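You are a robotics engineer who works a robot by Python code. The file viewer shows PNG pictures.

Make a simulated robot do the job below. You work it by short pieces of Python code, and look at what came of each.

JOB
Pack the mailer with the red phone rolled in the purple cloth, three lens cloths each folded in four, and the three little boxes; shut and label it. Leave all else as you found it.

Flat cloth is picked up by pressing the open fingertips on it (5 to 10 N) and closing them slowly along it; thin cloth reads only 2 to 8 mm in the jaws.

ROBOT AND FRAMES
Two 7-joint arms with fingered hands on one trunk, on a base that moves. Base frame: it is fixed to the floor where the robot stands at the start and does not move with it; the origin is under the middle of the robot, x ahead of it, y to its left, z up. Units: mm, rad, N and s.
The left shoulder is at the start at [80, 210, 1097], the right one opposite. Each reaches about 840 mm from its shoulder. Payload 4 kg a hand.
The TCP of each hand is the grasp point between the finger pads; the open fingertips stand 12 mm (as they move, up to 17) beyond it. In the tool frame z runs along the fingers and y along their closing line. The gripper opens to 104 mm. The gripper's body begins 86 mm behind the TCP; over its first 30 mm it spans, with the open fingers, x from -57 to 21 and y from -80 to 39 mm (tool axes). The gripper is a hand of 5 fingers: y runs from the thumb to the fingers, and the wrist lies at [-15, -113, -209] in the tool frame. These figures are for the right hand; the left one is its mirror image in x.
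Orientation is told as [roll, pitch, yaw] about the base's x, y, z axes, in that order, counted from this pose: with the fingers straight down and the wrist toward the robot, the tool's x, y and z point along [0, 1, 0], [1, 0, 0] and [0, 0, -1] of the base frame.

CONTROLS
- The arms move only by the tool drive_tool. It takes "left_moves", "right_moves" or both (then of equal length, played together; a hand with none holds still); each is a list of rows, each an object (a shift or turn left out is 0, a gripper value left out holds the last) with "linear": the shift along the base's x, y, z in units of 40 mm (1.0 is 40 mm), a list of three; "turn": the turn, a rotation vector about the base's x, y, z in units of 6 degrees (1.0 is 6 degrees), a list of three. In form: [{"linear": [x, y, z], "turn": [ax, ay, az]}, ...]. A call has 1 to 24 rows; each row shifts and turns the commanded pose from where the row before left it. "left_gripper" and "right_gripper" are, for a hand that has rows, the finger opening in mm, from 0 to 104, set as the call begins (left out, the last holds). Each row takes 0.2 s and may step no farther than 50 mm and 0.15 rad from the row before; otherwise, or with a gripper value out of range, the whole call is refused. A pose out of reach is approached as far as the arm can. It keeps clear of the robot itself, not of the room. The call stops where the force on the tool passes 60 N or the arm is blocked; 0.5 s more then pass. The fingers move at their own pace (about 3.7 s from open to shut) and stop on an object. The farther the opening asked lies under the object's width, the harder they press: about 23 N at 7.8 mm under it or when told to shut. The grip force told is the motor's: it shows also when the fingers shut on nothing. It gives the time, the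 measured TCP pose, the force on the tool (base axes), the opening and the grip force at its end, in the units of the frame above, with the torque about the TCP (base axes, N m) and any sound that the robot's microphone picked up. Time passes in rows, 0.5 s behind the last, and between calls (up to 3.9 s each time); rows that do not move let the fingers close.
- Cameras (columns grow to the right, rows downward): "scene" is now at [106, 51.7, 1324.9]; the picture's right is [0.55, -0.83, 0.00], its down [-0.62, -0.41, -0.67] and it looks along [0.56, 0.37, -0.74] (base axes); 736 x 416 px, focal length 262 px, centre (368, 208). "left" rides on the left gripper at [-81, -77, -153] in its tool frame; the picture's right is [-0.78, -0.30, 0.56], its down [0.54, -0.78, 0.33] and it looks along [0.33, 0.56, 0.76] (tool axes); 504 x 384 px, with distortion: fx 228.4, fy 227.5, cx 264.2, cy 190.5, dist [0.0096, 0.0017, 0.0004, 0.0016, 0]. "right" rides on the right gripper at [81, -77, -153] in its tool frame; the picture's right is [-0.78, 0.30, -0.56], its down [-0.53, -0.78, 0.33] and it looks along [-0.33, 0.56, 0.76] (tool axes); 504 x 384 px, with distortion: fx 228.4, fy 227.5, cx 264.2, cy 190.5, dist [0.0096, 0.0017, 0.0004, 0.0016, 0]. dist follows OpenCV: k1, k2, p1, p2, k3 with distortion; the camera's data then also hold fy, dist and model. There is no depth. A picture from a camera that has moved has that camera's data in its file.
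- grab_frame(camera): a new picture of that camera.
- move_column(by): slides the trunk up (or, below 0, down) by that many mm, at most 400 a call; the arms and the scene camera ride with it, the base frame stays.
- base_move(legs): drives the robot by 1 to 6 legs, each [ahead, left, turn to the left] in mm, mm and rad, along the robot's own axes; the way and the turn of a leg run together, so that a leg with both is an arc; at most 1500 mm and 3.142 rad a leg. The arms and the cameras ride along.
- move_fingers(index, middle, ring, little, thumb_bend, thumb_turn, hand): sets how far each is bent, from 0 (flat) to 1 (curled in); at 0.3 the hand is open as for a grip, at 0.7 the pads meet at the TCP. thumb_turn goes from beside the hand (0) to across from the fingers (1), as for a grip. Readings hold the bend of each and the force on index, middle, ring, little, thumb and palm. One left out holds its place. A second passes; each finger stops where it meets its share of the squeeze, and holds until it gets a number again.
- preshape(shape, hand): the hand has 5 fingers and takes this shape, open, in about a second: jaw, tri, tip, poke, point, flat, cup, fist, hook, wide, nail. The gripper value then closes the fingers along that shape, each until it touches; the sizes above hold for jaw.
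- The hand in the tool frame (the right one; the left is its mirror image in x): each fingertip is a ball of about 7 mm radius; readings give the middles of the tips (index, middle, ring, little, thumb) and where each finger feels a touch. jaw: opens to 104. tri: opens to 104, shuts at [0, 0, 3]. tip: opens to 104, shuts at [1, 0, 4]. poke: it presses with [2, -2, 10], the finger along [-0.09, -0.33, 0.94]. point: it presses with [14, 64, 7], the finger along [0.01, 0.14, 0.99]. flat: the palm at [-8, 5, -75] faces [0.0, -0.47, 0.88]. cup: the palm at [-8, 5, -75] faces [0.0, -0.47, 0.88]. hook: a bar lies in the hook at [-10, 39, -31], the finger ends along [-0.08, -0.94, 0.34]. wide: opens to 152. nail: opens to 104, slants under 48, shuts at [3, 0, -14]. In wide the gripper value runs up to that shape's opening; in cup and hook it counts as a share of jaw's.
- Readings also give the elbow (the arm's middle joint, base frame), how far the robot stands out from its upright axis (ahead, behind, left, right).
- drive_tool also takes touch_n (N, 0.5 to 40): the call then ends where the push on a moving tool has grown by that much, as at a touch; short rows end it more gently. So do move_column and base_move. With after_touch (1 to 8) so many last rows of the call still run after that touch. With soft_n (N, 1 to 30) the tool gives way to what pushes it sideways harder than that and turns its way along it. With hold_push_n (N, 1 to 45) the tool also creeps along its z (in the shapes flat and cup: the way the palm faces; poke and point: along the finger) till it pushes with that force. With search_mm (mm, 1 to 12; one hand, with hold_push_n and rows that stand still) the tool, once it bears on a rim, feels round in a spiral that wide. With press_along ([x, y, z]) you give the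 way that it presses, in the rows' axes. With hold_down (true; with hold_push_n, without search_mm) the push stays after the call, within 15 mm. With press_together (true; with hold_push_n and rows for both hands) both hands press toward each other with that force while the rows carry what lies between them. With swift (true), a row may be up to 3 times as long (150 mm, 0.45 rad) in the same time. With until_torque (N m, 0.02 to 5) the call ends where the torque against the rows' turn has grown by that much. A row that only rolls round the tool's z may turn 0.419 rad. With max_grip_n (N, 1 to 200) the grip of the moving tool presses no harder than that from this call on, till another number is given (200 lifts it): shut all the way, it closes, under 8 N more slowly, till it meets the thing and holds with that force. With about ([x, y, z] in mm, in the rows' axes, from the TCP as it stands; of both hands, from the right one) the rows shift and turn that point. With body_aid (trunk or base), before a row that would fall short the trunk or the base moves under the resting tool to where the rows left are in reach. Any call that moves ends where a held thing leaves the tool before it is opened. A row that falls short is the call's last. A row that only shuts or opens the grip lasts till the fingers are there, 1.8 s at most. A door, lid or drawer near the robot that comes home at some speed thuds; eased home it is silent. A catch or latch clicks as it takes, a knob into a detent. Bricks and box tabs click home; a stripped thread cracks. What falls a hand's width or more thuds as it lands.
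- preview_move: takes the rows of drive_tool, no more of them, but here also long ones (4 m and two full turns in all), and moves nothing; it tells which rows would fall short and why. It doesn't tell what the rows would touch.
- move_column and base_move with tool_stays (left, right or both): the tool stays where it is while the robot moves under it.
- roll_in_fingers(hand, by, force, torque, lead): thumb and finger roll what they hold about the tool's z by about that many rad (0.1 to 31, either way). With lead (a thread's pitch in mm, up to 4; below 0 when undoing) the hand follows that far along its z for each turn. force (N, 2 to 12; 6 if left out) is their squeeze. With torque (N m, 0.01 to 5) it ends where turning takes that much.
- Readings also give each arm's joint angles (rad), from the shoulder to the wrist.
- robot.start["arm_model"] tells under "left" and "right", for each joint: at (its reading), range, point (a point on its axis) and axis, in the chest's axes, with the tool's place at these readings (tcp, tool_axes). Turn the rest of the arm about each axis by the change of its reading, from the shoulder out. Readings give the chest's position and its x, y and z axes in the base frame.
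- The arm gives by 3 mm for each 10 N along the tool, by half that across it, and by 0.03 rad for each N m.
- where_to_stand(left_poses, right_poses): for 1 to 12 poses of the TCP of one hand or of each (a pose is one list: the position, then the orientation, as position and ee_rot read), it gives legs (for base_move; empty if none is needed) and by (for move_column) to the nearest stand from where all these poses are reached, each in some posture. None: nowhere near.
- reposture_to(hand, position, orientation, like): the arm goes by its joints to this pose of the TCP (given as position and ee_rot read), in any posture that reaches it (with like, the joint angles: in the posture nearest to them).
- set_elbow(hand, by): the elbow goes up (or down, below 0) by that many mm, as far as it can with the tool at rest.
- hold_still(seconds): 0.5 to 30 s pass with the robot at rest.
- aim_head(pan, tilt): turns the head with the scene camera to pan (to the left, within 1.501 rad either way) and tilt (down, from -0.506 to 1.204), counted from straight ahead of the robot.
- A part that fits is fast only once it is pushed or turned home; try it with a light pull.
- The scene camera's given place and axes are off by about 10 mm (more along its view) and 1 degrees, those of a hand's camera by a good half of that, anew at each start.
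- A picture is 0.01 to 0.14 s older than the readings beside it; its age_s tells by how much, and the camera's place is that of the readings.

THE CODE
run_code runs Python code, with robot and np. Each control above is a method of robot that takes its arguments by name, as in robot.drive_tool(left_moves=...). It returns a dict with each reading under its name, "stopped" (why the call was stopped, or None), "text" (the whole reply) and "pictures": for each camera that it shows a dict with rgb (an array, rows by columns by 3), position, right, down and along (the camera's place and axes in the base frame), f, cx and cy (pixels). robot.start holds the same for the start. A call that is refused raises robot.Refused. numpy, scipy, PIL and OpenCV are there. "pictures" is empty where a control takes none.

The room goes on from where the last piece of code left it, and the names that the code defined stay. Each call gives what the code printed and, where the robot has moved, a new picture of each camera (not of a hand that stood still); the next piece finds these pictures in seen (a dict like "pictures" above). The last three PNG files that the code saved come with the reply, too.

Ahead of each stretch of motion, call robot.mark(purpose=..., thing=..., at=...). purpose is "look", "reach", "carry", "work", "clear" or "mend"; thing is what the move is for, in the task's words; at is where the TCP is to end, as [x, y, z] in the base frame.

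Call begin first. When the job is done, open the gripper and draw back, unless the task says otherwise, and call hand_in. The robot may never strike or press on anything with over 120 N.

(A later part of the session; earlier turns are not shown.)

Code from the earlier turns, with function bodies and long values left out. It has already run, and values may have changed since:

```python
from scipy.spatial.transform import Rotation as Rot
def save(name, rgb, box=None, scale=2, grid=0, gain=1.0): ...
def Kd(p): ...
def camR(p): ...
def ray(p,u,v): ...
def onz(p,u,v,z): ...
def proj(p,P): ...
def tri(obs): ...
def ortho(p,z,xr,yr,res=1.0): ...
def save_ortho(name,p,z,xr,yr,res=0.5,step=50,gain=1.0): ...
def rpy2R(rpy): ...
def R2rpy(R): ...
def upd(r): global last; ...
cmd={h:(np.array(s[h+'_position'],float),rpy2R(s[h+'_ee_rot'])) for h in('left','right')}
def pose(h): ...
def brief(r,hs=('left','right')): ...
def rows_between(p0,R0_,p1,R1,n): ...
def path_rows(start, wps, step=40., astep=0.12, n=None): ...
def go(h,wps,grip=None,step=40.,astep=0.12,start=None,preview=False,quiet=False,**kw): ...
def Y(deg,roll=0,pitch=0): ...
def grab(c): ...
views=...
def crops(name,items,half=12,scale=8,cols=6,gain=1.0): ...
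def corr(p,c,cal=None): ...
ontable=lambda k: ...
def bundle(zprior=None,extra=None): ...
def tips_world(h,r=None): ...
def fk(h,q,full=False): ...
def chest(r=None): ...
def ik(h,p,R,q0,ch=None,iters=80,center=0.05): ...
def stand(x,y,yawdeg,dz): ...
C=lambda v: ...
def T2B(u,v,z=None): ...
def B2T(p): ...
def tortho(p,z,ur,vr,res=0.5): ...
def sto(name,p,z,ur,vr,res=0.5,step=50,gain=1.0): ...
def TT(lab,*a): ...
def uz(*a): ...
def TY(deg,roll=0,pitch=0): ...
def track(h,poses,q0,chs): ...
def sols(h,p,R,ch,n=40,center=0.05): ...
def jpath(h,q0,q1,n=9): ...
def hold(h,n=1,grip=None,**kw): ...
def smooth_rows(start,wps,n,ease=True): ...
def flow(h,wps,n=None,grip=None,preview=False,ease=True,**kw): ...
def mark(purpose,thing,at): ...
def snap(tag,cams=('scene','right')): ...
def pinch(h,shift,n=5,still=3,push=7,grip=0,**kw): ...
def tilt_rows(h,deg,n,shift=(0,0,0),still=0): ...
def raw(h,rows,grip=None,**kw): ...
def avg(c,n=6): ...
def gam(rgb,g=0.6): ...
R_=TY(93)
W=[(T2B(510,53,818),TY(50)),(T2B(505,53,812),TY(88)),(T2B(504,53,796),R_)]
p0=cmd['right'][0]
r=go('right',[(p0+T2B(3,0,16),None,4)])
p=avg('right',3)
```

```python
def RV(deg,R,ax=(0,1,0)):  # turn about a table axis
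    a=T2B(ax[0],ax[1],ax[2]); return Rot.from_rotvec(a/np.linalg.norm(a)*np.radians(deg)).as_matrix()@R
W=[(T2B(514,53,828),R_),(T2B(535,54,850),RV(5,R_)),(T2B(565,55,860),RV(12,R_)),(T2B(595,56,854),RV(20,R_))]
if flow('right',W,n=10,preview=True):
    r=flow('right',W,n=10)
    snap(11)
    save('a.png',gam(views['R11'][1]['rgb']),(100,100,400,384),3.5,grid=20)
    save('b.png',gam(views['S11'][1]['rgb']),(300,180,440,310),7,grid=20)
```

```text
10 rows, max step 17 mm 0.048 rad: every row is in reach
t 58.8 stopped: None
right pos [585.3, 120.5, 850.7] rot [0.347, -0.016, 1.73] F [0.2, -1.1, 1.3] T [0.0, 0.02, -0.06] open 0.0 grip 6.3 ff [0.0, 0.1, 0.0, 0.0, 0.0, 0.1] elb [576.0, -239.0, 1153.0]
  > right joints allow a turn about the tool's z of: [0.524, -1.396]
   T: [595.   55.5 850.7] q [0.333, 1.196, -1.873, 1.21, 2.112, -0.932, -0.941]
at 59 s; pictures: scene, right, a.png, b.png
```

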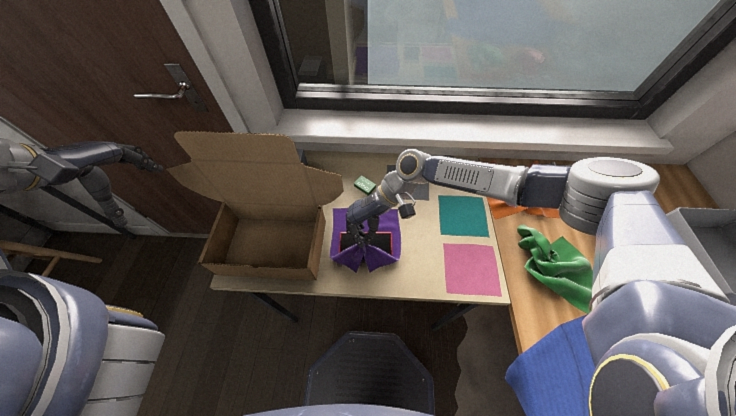

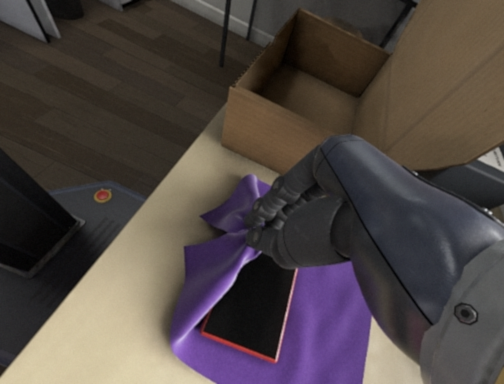

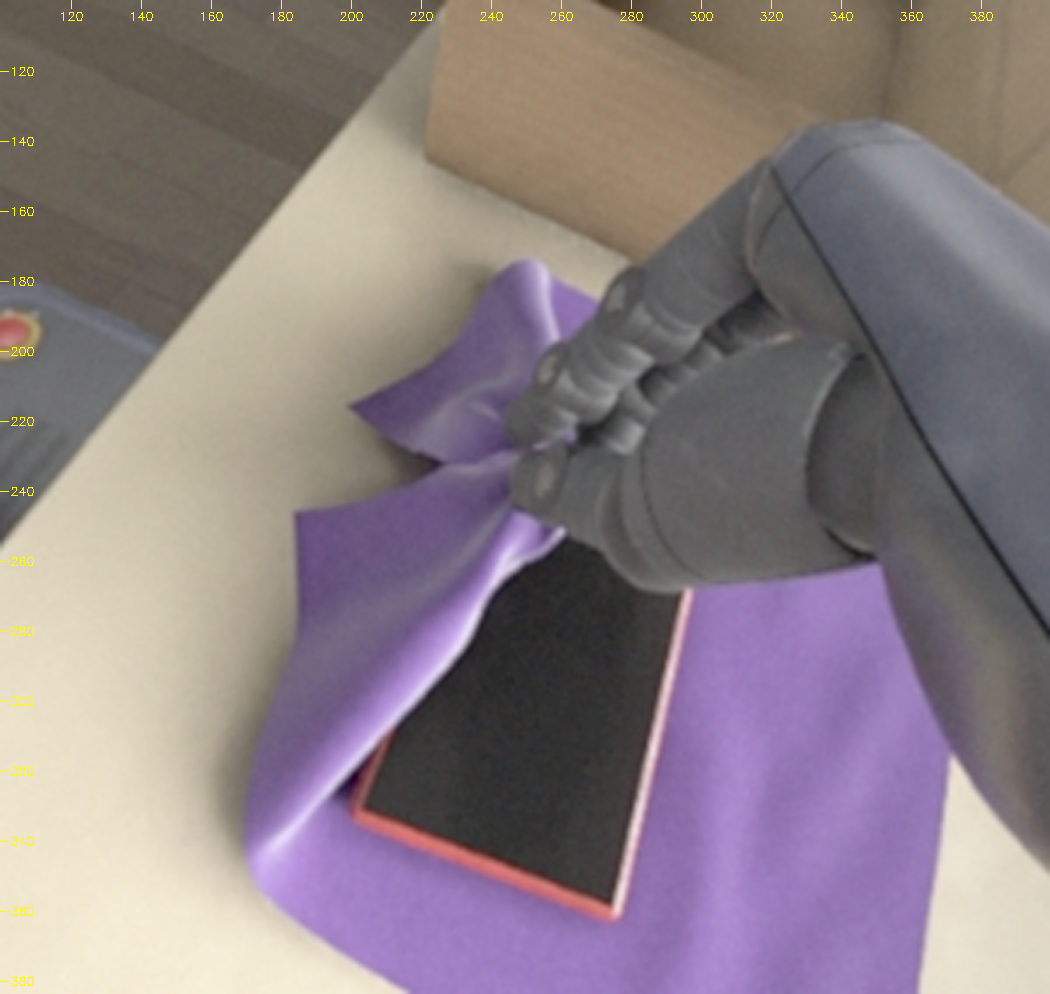

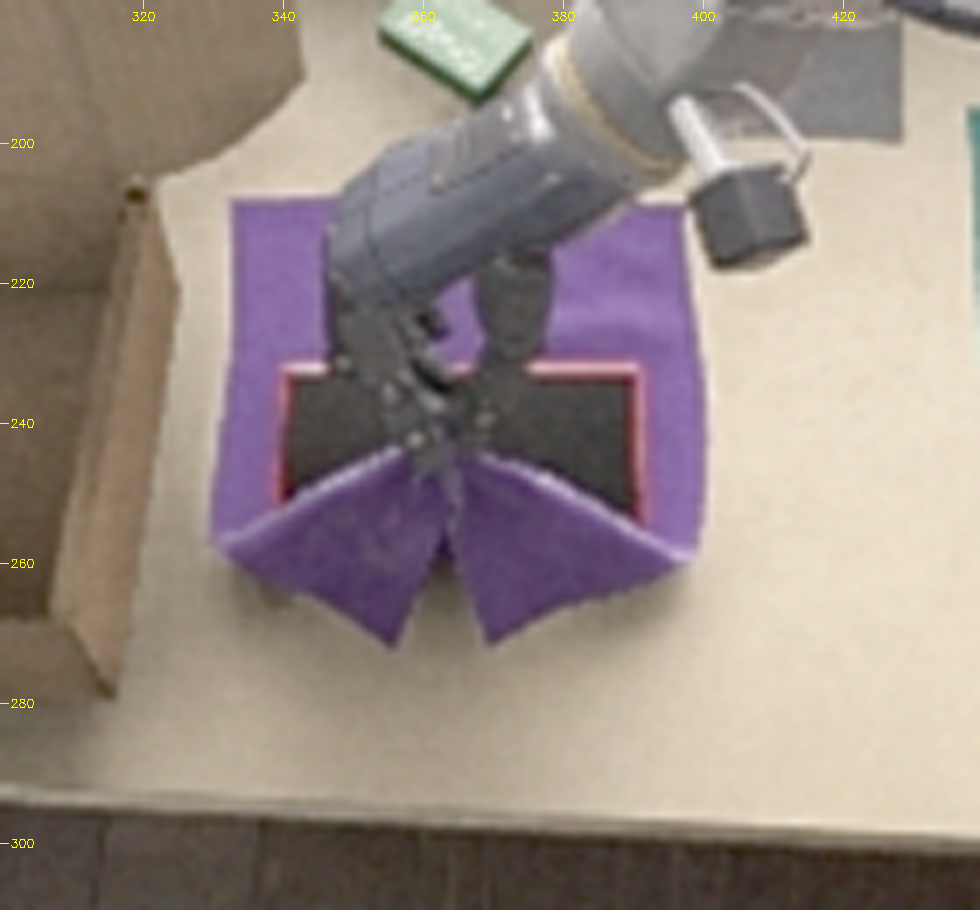

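```python
def prev2(Lp,Rp,txt=False):
    """lists of poses for left and right (same length)"""
    Lr=[];Rr=[];a=cmd['left'];b=cmd['right']
    for l,r_ in zip(Lp,Rp):
        Lr+=rows_between(*a,*l,1); Rr+=rows_between(*b,*r_,1); a=(np.array(l[0]),l[1]); b=(np.array(r_[0]),r_[1])
    t=robot.preview_move(left_moves=Lr,right_moves=Rr)['text']
    return t
cmd['left']=pose('left')
for yaw in(30,40,50,65,90):
    seps=[260,180,160,150,140,130,120,110,100,90,80]
    Lp=[(T2B(480,200,1000),TY(-yaw))]+[(T2B(540,s_/2,820),TY(-yaw)) for s_ in seps]
    Rp=[(T2B(540,-130,880),TY(yaw))]+[(T2B(540,-s_/2,820),TY(yaw)) for s_ in seps]
    print(yaw,prev2(Lp,Rp)[:700],'\n')
```

```text
30 left hand would fall short: row 1, 2, 3, 4, 5, 6, 7, 8, 9, 10, 11, 12 (row 1: the arm would meet the robot's body; short by 68.0 mm and 0.14 rad; another posture of the arm reaches the last pose; with body_aid the robot looks for a place from which the rows are in reach)
left fingertips at the last pose, as now bent (base frame): [[582.0, 69.0, 818.0], [590.0, 84.0, 817.0], [597.0, 99.0, 821.0], [601.0, 114.0, 840.0], [477.0, 121.0, 819.0]]
right fingertips at the last pose, as now bent (base frame): [[540.0, 27.0, 814.0], [551.0, 11.0, 814.0], [557.0, -4.0, 818.0], [568.0, -14.0, 830.0], [536.0, 14.0, 814.0]] 

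40 left hand would fall short: row 1, 2, 3, 4, 5, 6, 7, 8, 9, 10, 11, 12 (row 1: the arm would meet the robot's body; short by 35.0 mm and 0.087 rad; another posture of the arm reaches the last pose; with body_aid the robot looks for a place from which the rows are in reach)
left fingertips at the last pose, as now bent (base frame): [[576.0, 60.0, 818.0], [586.0, 74.0, 817.0], [597.0, 88.0, 821.0], [602.0, 102.0, 840.0], [482.0, 130.0, 819.0]]
right fingertips at the last pose, as now bent (base frame): [[538.0, 26.0, 814.0], [552.0, 13.0, 814.0], [561.0, -1.0, 818.0], [574.0, -9.0, 830.0], [537.0, 13.0, 814.0]] 

50 left hand would fall short: row 2 (row 2: joint 1, 6 at its end (1 is at the shoulder); short by 203.0 mm and 0.0 rad; another posture of the arm reaches the last pose; with body_aid the robot looks for a place from which the rows are in reach)
left fingertips at the last pose, as now bent (base frame): [[569.0, 53.0, 818.0], [581.0, 65.0, 817.0], [594.0, 76.0, 821.0], [602.0, 89.0, 840.0], [489.0, 138.0, 819.0]]
right fingertips at the last pose, as now bent (base frame): [[537.0, 26.0, 814.0], [553.0, 15.0, 814.0], [564.0, 3.0, 818.0], [578.0, -3.0, 830.0], [538.0, 12.0, 814.0]] 

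65 every row is in reach
left fingertips at the last pose, as now bent (base frame): [[556.0, 45.0, 818.0], [571.0, 53.0, 817.0], [586.0, 61.0, 821.0], [598.0, 71.0, 840.0], [501.0, 148.0, 819.0]]
right fingertips at the last pose, as now bent (base frame): [[536.0, 24.0, 814.0], [554.0, 18.0, 814.0], [568.0, 9.0, 818.0], [583.0, 7.0, 830.0], [540.0, 11.0, 814.0]] 

90 every row is in reach
left fingertips at the last pose, as now bent (base frame): [[532.0, 39.0, 818.0], [549.0, 40.0, 817.0], [566.0, 41.0, 821.0], [580.0, 46.0, 840.0], [525.0, 156.0, 819.0]]
right fingertips at the last pose, as now bent (base frame): [[534.0, 21.0, 814.0], [553.0, 24.0, 814.0], [569.0, 21.0, 818.0], [584.0, 26.0, 830.0], [543.0, 11.0, 814.0]]
at 59 s; pictures: scene
```

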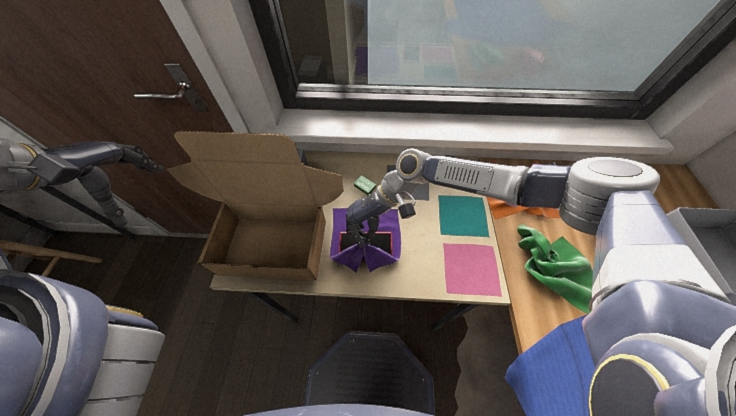

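```python
TT('left tip',('S11',356,272),('R11',198.7,216))
TT('right tip',('S11',369.3,272),('R11',183.7,246))
TT('right foldend',('S11',398.5,259),('R11',172,346))
TT('left foldend',('S11',329.5,257.5),('R11',250,174))
TT('phone FR',('S11',391.3,231.5),('R11',276,361))
print(B2T(onz(C('S11'),339.5,232,791)),B2T(onz(C('S11'),391.3,231.5,791)),B2T(onz(C('R11'),201,331,791)))
sto('a.png',C('R11'),782,(480,780),(-100,220),0.35,step=20,gain=1.4)
sto('b.png',C('S11'),782,(480,780),(-100,220),0.35,step=20,gain=1.4)
```

```text
left tip [536.3  69.4 784. ] [0.8, 0.8]
right tip [539.1  34.6 782.9] [0.4, 0.4]
right foldend [573.7 -39.9 799.6] [0.9, 0.9]
left foldend [565.7 141.7 797.1] [2.7, 2.7]
phone FR [652.5 -20.3 803. ] [0.2, 0.2]
[648.3 126.5 791. ] [658.5 -21.3 791. ] [589.2 -23.  791. ]
at 59 s; pictures: a.png, b.png
```

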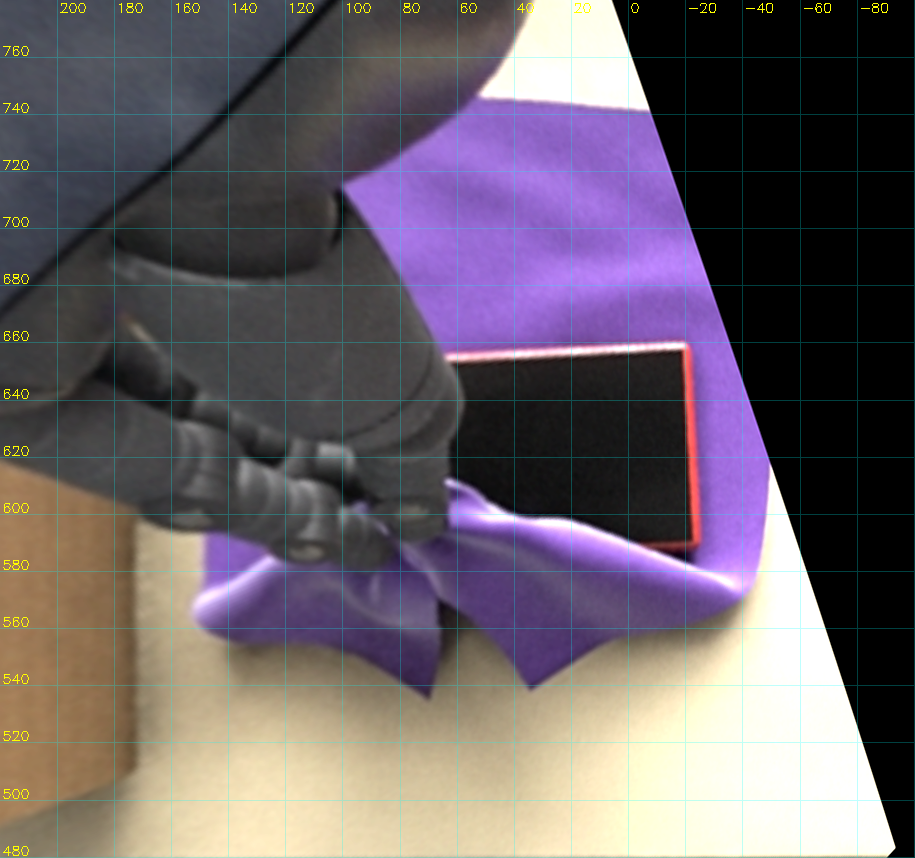

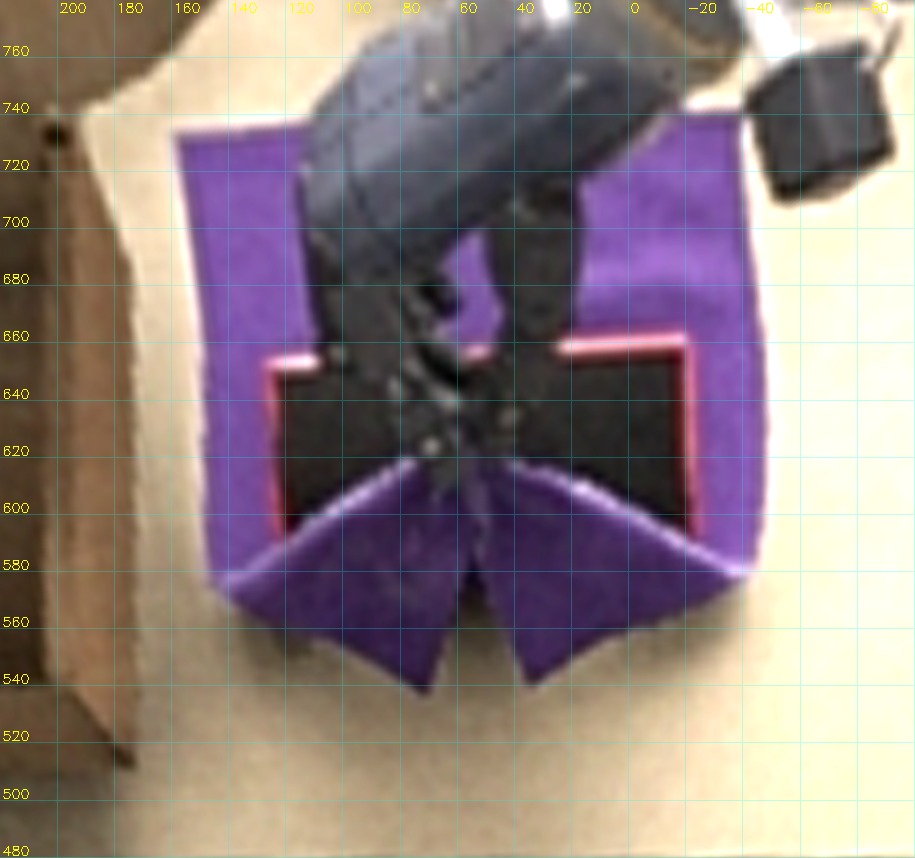

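```python
r=flow('right',[(T2B(609,56,834),RV(20,R_)),(T2B(619,56,814),RV(20,R_))],n=5)
mark('clear','purple cloth',T2B(620,40,850))
r=hold('right',5,grip=34)
r=flow('right',[(T2B(622,50,840),RV(15,R_)),(T2B(632,-10,850),TY(45))],n=9,grip=70)
snap(12)
sto('a.png',C('R12'),786,(480,780),(-100,220),0.35,step=20,gain=1.4)
sto('b.png',C('S12'),786,(480,780),(-100,220),0.35,step=20,gain=1.4)
```

```text
t 60.9 stopped: None
right pos [609.7, 122.8, 811.3] rot [0.349, -0.016, 1.73] F [-0.6, 0.5, -0.2] T [-0.27, 0.06, 0.19] open 0.0 grip 6.3 ff [0.1, 0.0, 0.1, 0.1, 0.1, 0.0] elb [572.0, -214.0, 1129.9]
  > right joints allow a turn about the tool's z of: [0.698, -0.698]
   T: [619.5  55.2 811.3] q [0.248, 1.115, -1.838, 0.981, 2.15, -0.979, -1.091]
t 62.9 stopped: None
right pos [609.6, 122.9, 811.3] rot [0.349, -0.016, 1.73] F [-0.6, 0.4, -0.3] T [-0.25, 0.07, 0.18] open 34.9 grip 0.1 ff [0.0, 0.0, 0.1, 0.0, 0.0, 0.0] elb [572.0, -214.0, 1129.9]
  > right joints allow a turn about the tool's z of: [0.698, -0.698]
t 65.2 stopped: None
right pos [630.1, 58.8, 847.6] rot [0.004, 0.003, 0.894] F [-0.8, 0.1, 1.1] T [-0.11, 0.08, 0.09] open 68.8 grip 0.2 ff [0.0, 0.0, 0.0, 0.0, 0.0, 0.0] elb [539.0, -321.0, 1161.0]
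  > right joints allow a turn about the tool's z of: [1.745, -0.349]
   T: [632.7 -10.7 847.6] q [0.658, 1.213, -2.068, 1.763, 0.6, -0.667, 0.813]
at 65 s; pictures: scene, right, a.png, b.png
```

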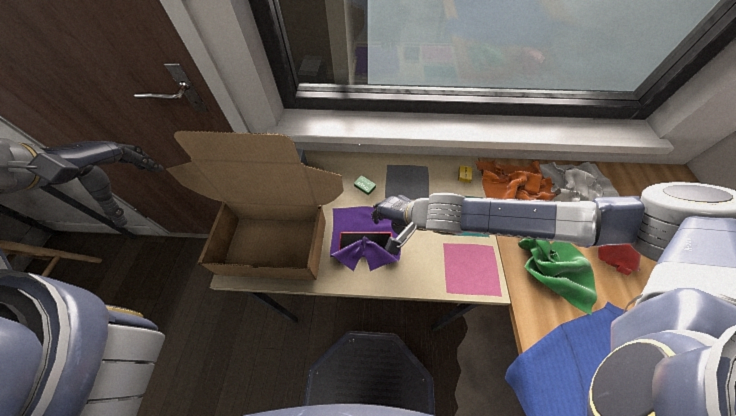

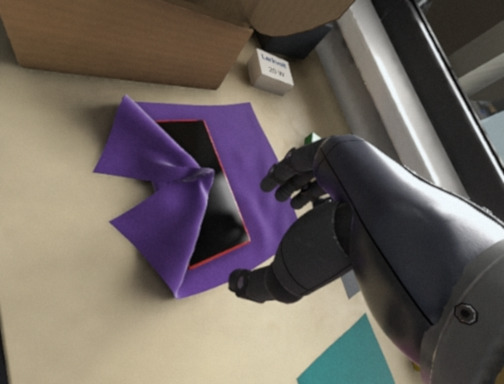

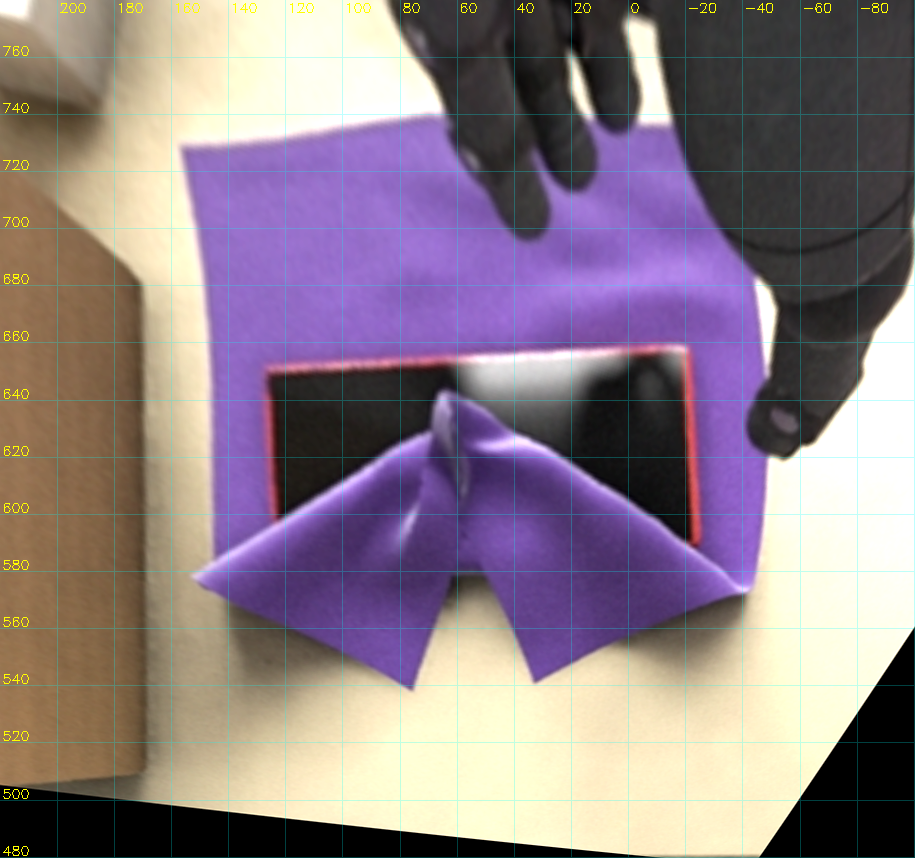

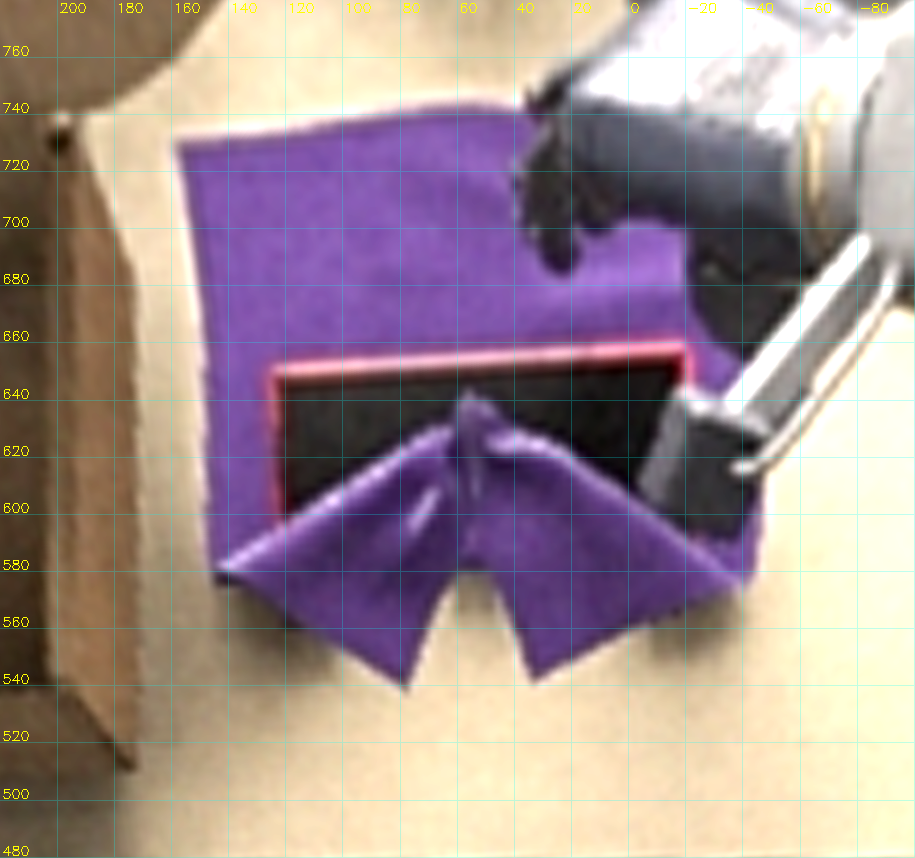

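```python
R_=TY(12)
mark('reach','right margin of the purple cloth',T2B(642,-30,792))
r=flow('right',[(T2B(640,-28,825),TY(18)),(T2B(642,-30,797),R_)],n=7,grip=62)
print(B2T(tips_world('right')))
r=raw('right',[{'linear':[0,0,0]}]*4,hold_push_n=6)
p=avg('right',2); save('a.png',gam(p['rgb']),(100,100,400,384),3,grid=20)
```

```text
t 67.0 stopped: None
right pos [641.4, 39.5, 794.2] rot [0.005, 0.002, 0.316] F [-0.2, 0.8, 0.0] T [-0.18, 0.02, 0.05] open 61.5 grip 0.1 ff [0.0, 0.1, 0.1, 0.0, 0.1, 0.1] elb [487.0, -302.0, 1064.0]
  > right joints allow a turn about the tool's z of: [2.269, -1.047]
   T: [641.9 -31.1 794.2] q [0.705, 0.85, -2.009, 1.677, 0.141, -1.051, 1.288]
[[677.5 -17.4 790. ]
 [681.  -34.3 789.5]
 [684.5 -50.7 794.3]
 [690.1 -65.4 806.4]
 [604.3 -38.5 791.7]]
t 67.9 stopped: None
right pos [642.2, 40.2, 792.0] rot [0.003, -0.005, 0.318] F [0.3, 0.3, 7.9] T [-0.17, -0.07, 0.02] open 61.5 grip 0.1 ff [0.0, 0.0, 0.0, 0.0, 0.0, 0.1] elb [486.0, -301.0, 1063.0]
  > right joints allow a turn about the tool's z of: [2.443, -1.047]
   tips [[6.1, 37.7, 4.2], [-11.1, 37.7, 4.6], [-27.9, 37.7, -0.3], [-43.4, 40.2, -12.5], [0.5, -38.3, 2.6]] touch None 
   T: [642.7 -30.5 792. ]
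at 68 s; pictures: scene, right, a.png
```

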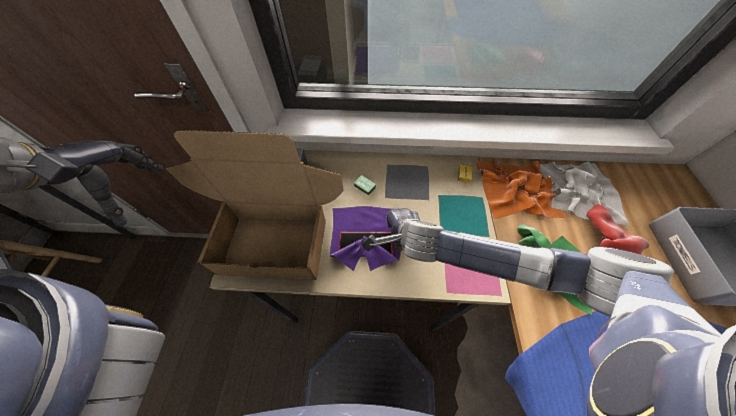

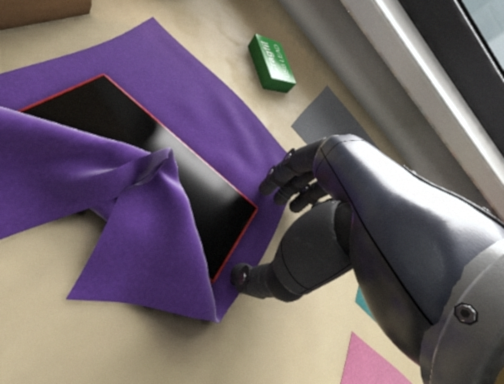

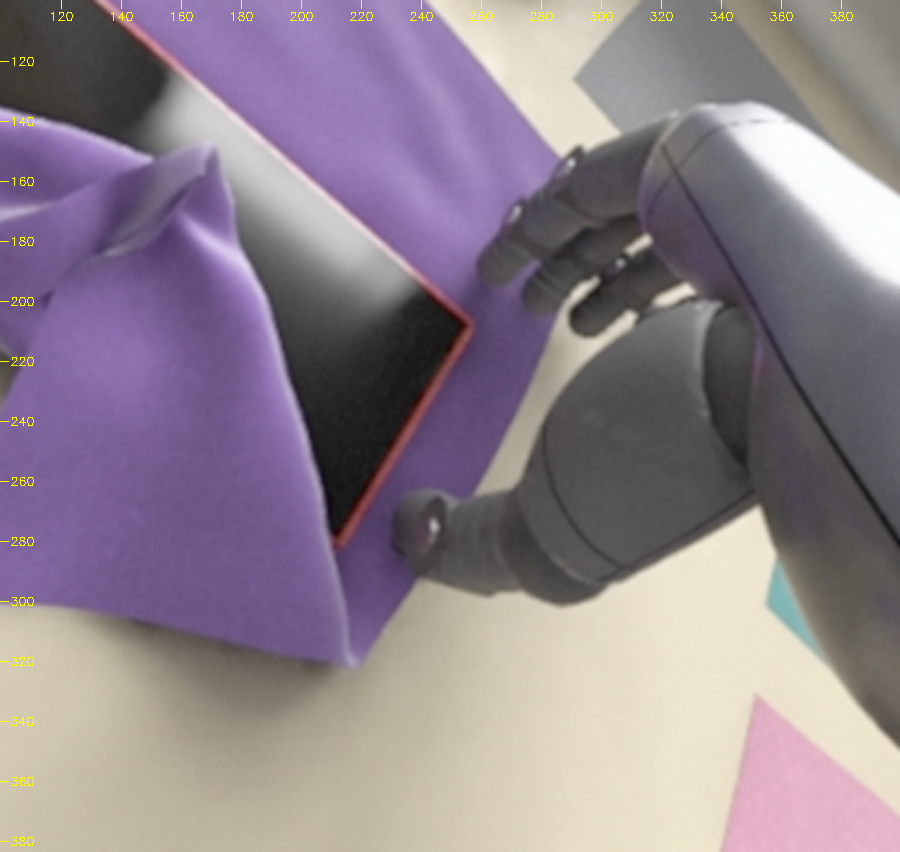

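```python
mark('work','slide the purple cloth with the phone clear of the mailer',T2B(632,-132,792))
p0=cmd['right'][0]
rows,_,_=smooth_rows(cmd['right'],[(p0+T2B(-10,-102,0),None)],12)
r=raw('right',rows,hold_push_n=7)
mark('reach','near right corner of the purple cloth',T2B(545,-68,792))
p0=cmd['right'][0]
r=flow('right',[(p0+[0,0,22],None),(T2B(590,-105,835),TY(14))],n=5,grip=24)
snap(13)
sto('a.png',C('R13'),783,(480,780),(-200,120),0.35,step=20,gain=1.4)
sto('b.png',C('S13'),783,(480,780),(-200,120),0.35,step=20,gain=1.4)
```

```text
t 70.8 stopped: None
right pos [642.8, -60.7, 792.0] rot [0.009, -0.005, 0.319] F [0.3, 0.6, 8.2] T [0.12, 0.08, 0.16] open 46.4 grip 0.3 ff [0.1, 0.0, 0.1, 0.0, 0.1, 0.0] elb [440.0, -379.0, 1103.0]
  > right joints allow a turn about the tool's z of: [1.745, -0.873]
   tips [[5.4, 30.2, 4.5], [-11.0, 30.6, 3.1], [-27.2, 23.4, 1.1], [-42.8, 26.2, -11.8], [0.7, -30.5, 2.3]] touch None 
   T: [ 632.3 -130.9  792. ]
t 71.6 stopped: stopped in row 3 (right hand): the held thing left the tool; the commanded pose is now the measured one
right pos [636.5, -60.2, 819.0] rot [0.005, 0.0, 0.325] F [-0.4, -0.5, 0.6] T [-0.08, -0.08, 0.07] open 32.2 grip 0.1 ff [0.1, 0.1, 0.0, 0.1, 0.0, 0.1] elb [442.0, -386.0, 1115.0]
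  > right joints allow a turn about the tool's z of: [1.571, -0.873]
  > stopped in row 3 (right hand): the held thing left the tool; the commanded pose is now the measured one
   T: [ 626.1 -129.7  819. ] q [1.08, 1.045, -2.189, 1.869, 0.209, -0.887, 1.197]
at 72 s; pictures: scene, right, a.png, b.png
```

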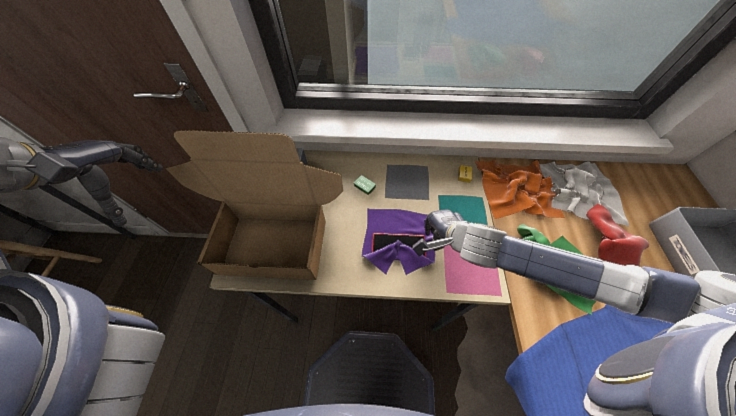

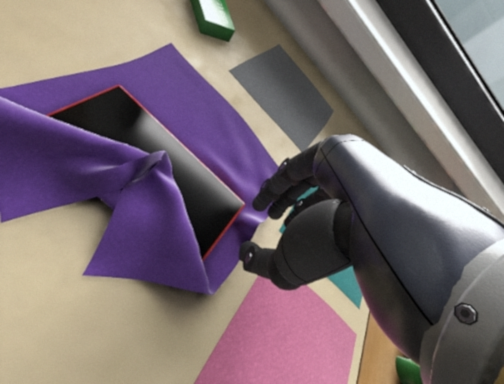

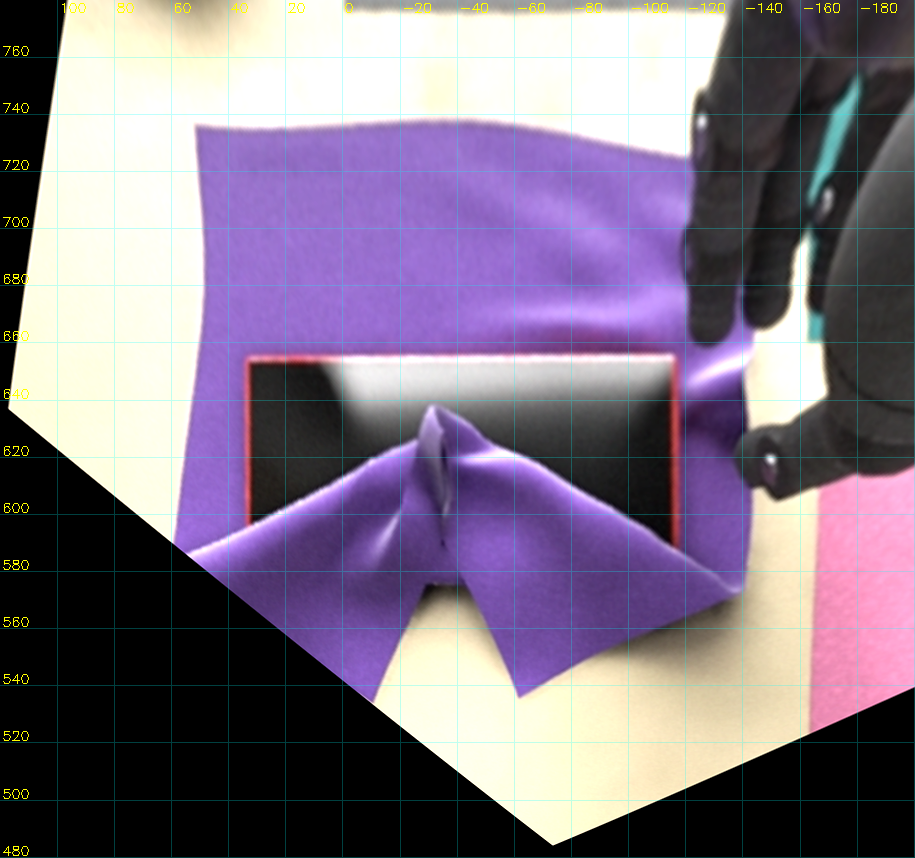

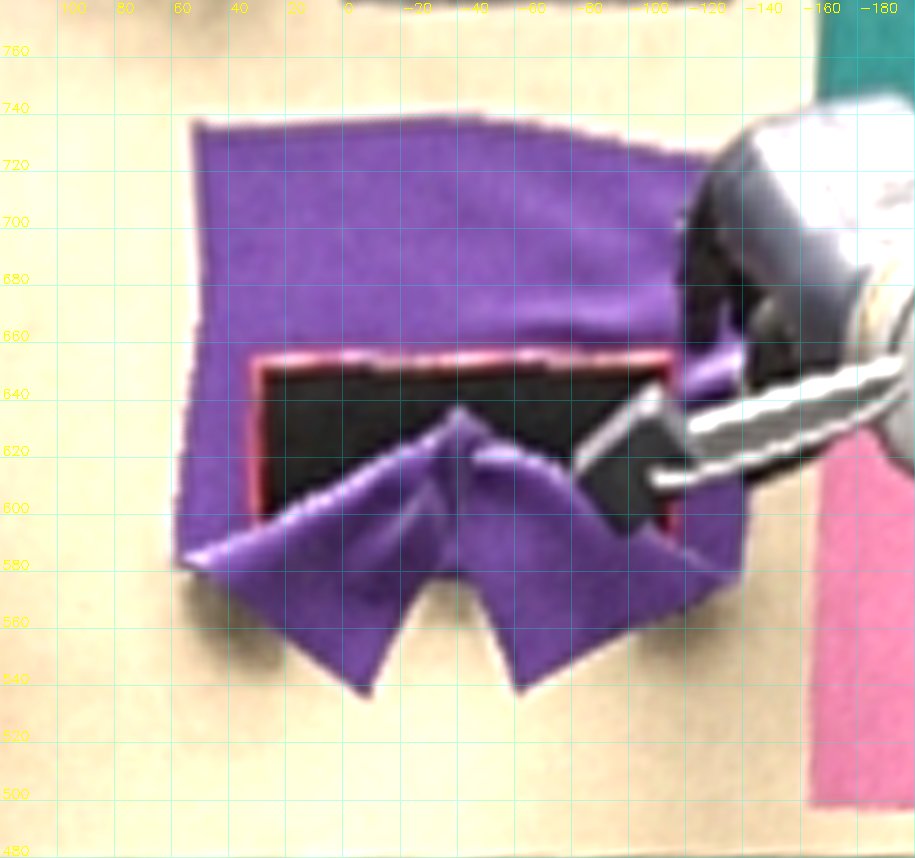

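```python
views['R13']=('right',avg('right')); views['S13']=('scene',avg('scene')); views['L13']=('left',avg('left',2))
save('a.png',gam(views['R13'][1]['rgb']),(0,30,300,320),3.6,grid=20)
save('b.png',gam(views['S13'][1]['rgb']),(350,195,460,290),10,grid=10)
save('c.png',gam(views['R12'][1]['rgb']),(80,80,280,310),4.5,grid=20)
```

```text
at 72 s; pictures: a.png, b.png, c.png
```

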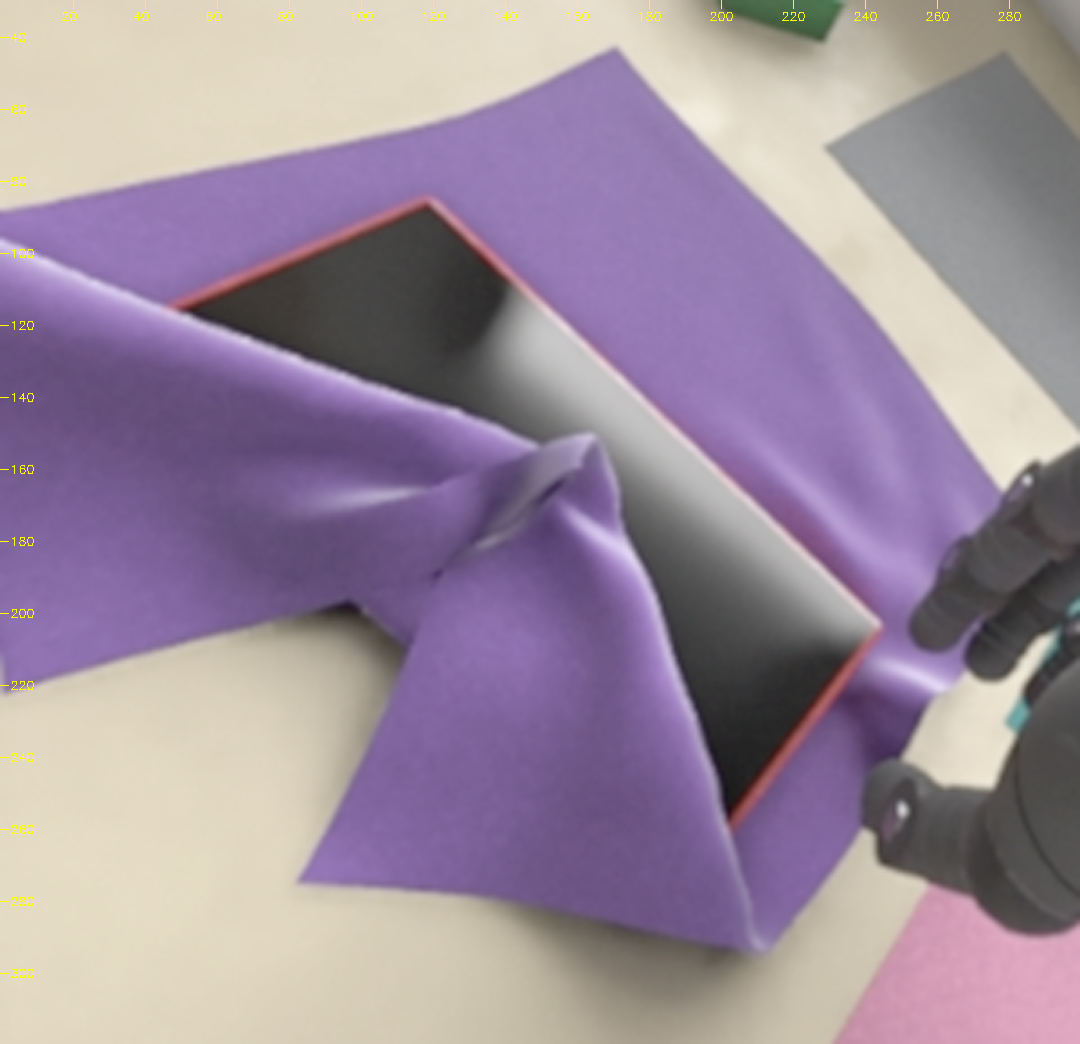

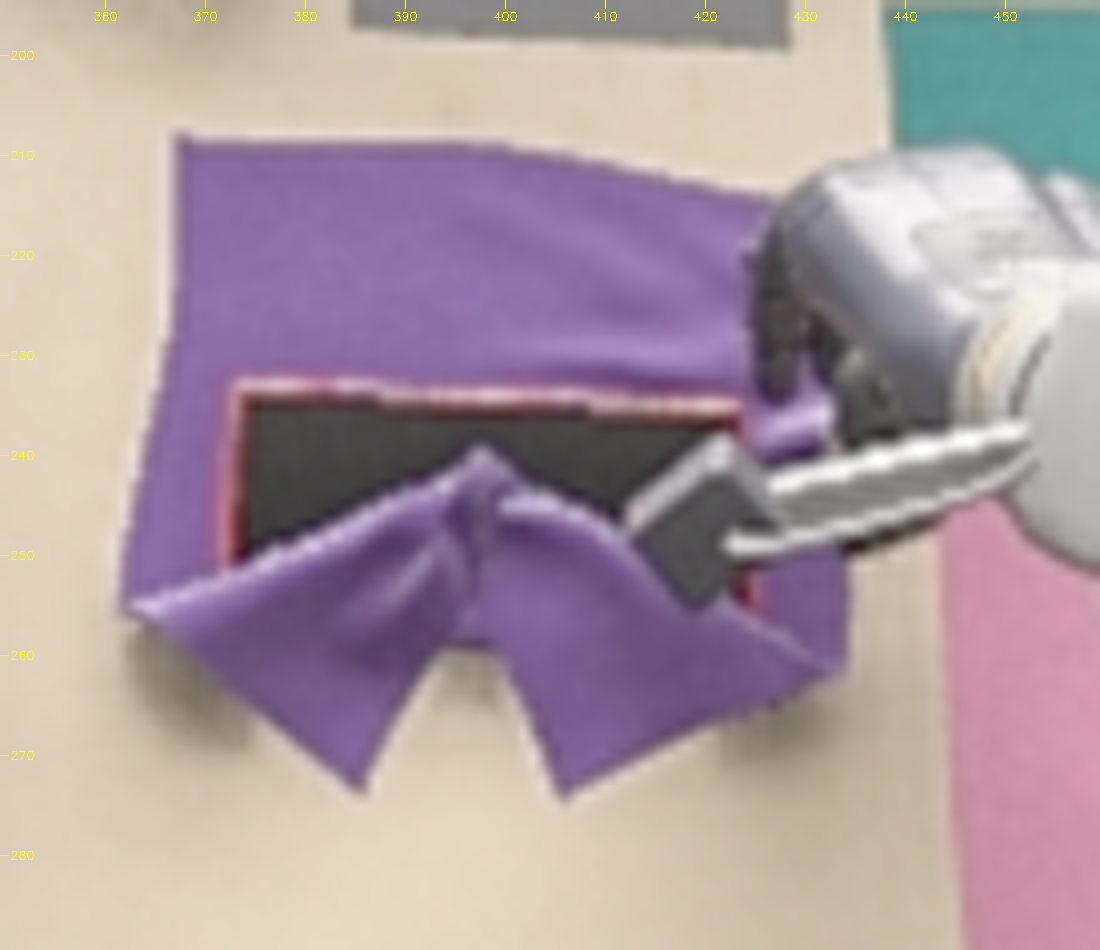

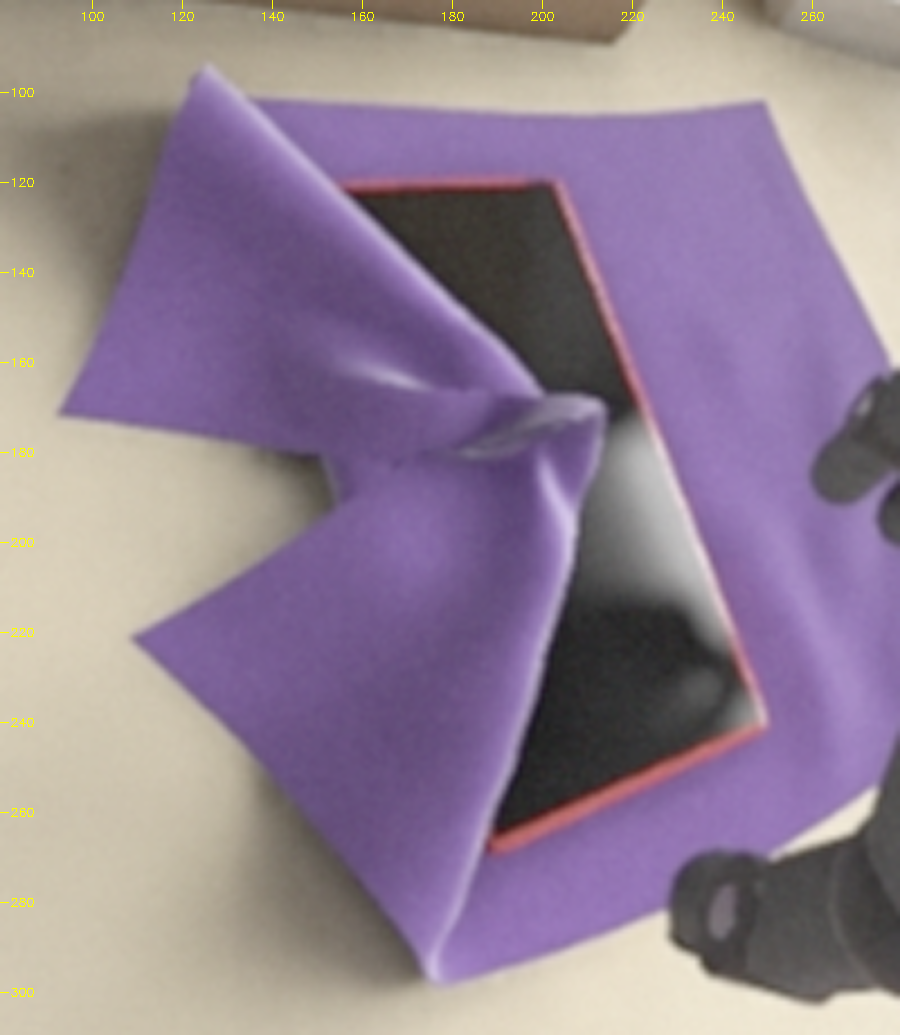

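```python
mark('reach','near right corner of the purple cloth',T2B(553,-80,792))
r=upd(robot.preshape(shape='tri',hand='right')); brief(r,('right',)); print(r['right_fingertips'],r['right_bend'])
cmd['right']=pose('right')
R_=TY(111)
W=[(T2B(590,-105,835),TY(60)),(T2B(556,-82,822),TY(105)),(T2B(553,-80,806),R_)]
flow('right',W,n=16,preview=True)
```

```text
t 72.7 stopped: None
right pos [636.8, -60.4, 818.6] rot [0.005, 0.0, 0.326] F [-0.8, -0.6, 0.6] T [-0.04, -0.13, 0.05] open 95.8 grip 0.1 ff [0.0, 0.1, 0.0, 0.1, 0.0, 0.0] elb [442.0, -386.0, 1115.0]
[[9.4, 56.7, 2.6], [-9.3, 56.9, 5.0], [-24.8, -8.2, -51.4], [-36.3, -8.6, -58.3], [0.0, -58.2, 2.1]] [0.32, 0.32, 0.93, 0.94, 0.34, 0.98]
16 rows, max step 9 mm 0.117 rad: every row is in reach
at 73 s; pictures: scene, right
```

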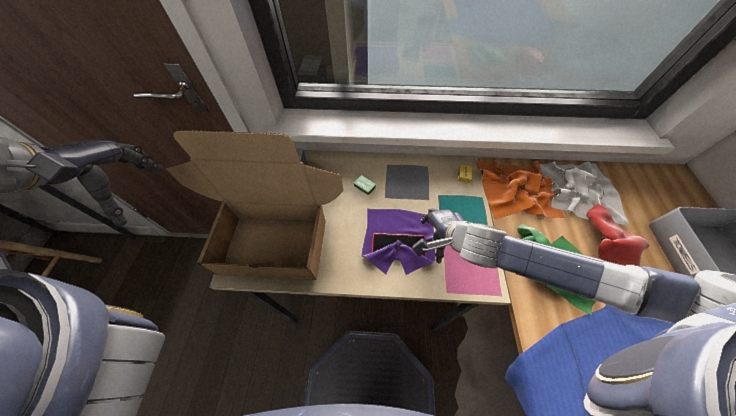

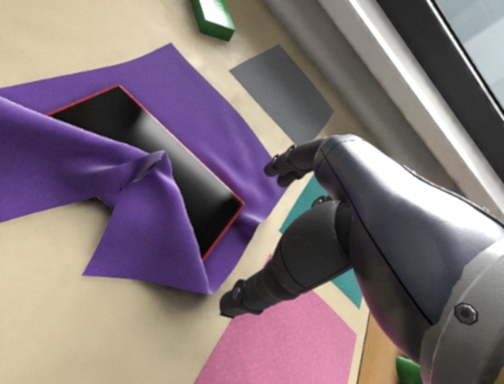

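```python
R_=TY(112)
W=[(T2B(590,-105,832),TY(60)),(T2B(558,-81,820),TY(106)),(T2B(555,-79,799),R_)]
r=flow('right',W,n=17,grip=22)
print(r['right_fingertips'],B2T(tips_world('right')))
p=avg('right',2); save('a.png',gam(p['rgb']),(130,130,360,350),4.5,grid=20)
```

```text
t 78.6 stopped: None
right pos [559.6, -17.6, 799.3] rot [0.007, 0.004, 2.066] F [0.1, -0.5, 1.7] T [-0.07, -0.19, -0.01] open 23.7 grip 0.2 ff [0.0, 0.0, 0.0, 0.1, 0.1, 0.0] elb [585.0, -271.0, 1260.0]
  > right joints allow a turn about the tool's z of: [3.142, -4.189]
   T: [554.3 -78.9 799.3] q [0.457, 1.524, -2.56, 1.518, -0.257, 0.494, 1.098]
[[8.3, 17.8, 4.3], [-8.8, 17.7, 4.0], [-25.0, -6.9, -54.5], [-37.0, -7.6, -60.8], [-0.3, -19.0, 2.6]] [[539.9 -65.6 795. ]
 [555.8 -59.2 795.2]
 [580.3 -75.6 853.7]
 [591.7 -71.7 859.9]
 [561.7 -96.4 796.8]]
at 79 s; pictures: scene, right, a.png
```

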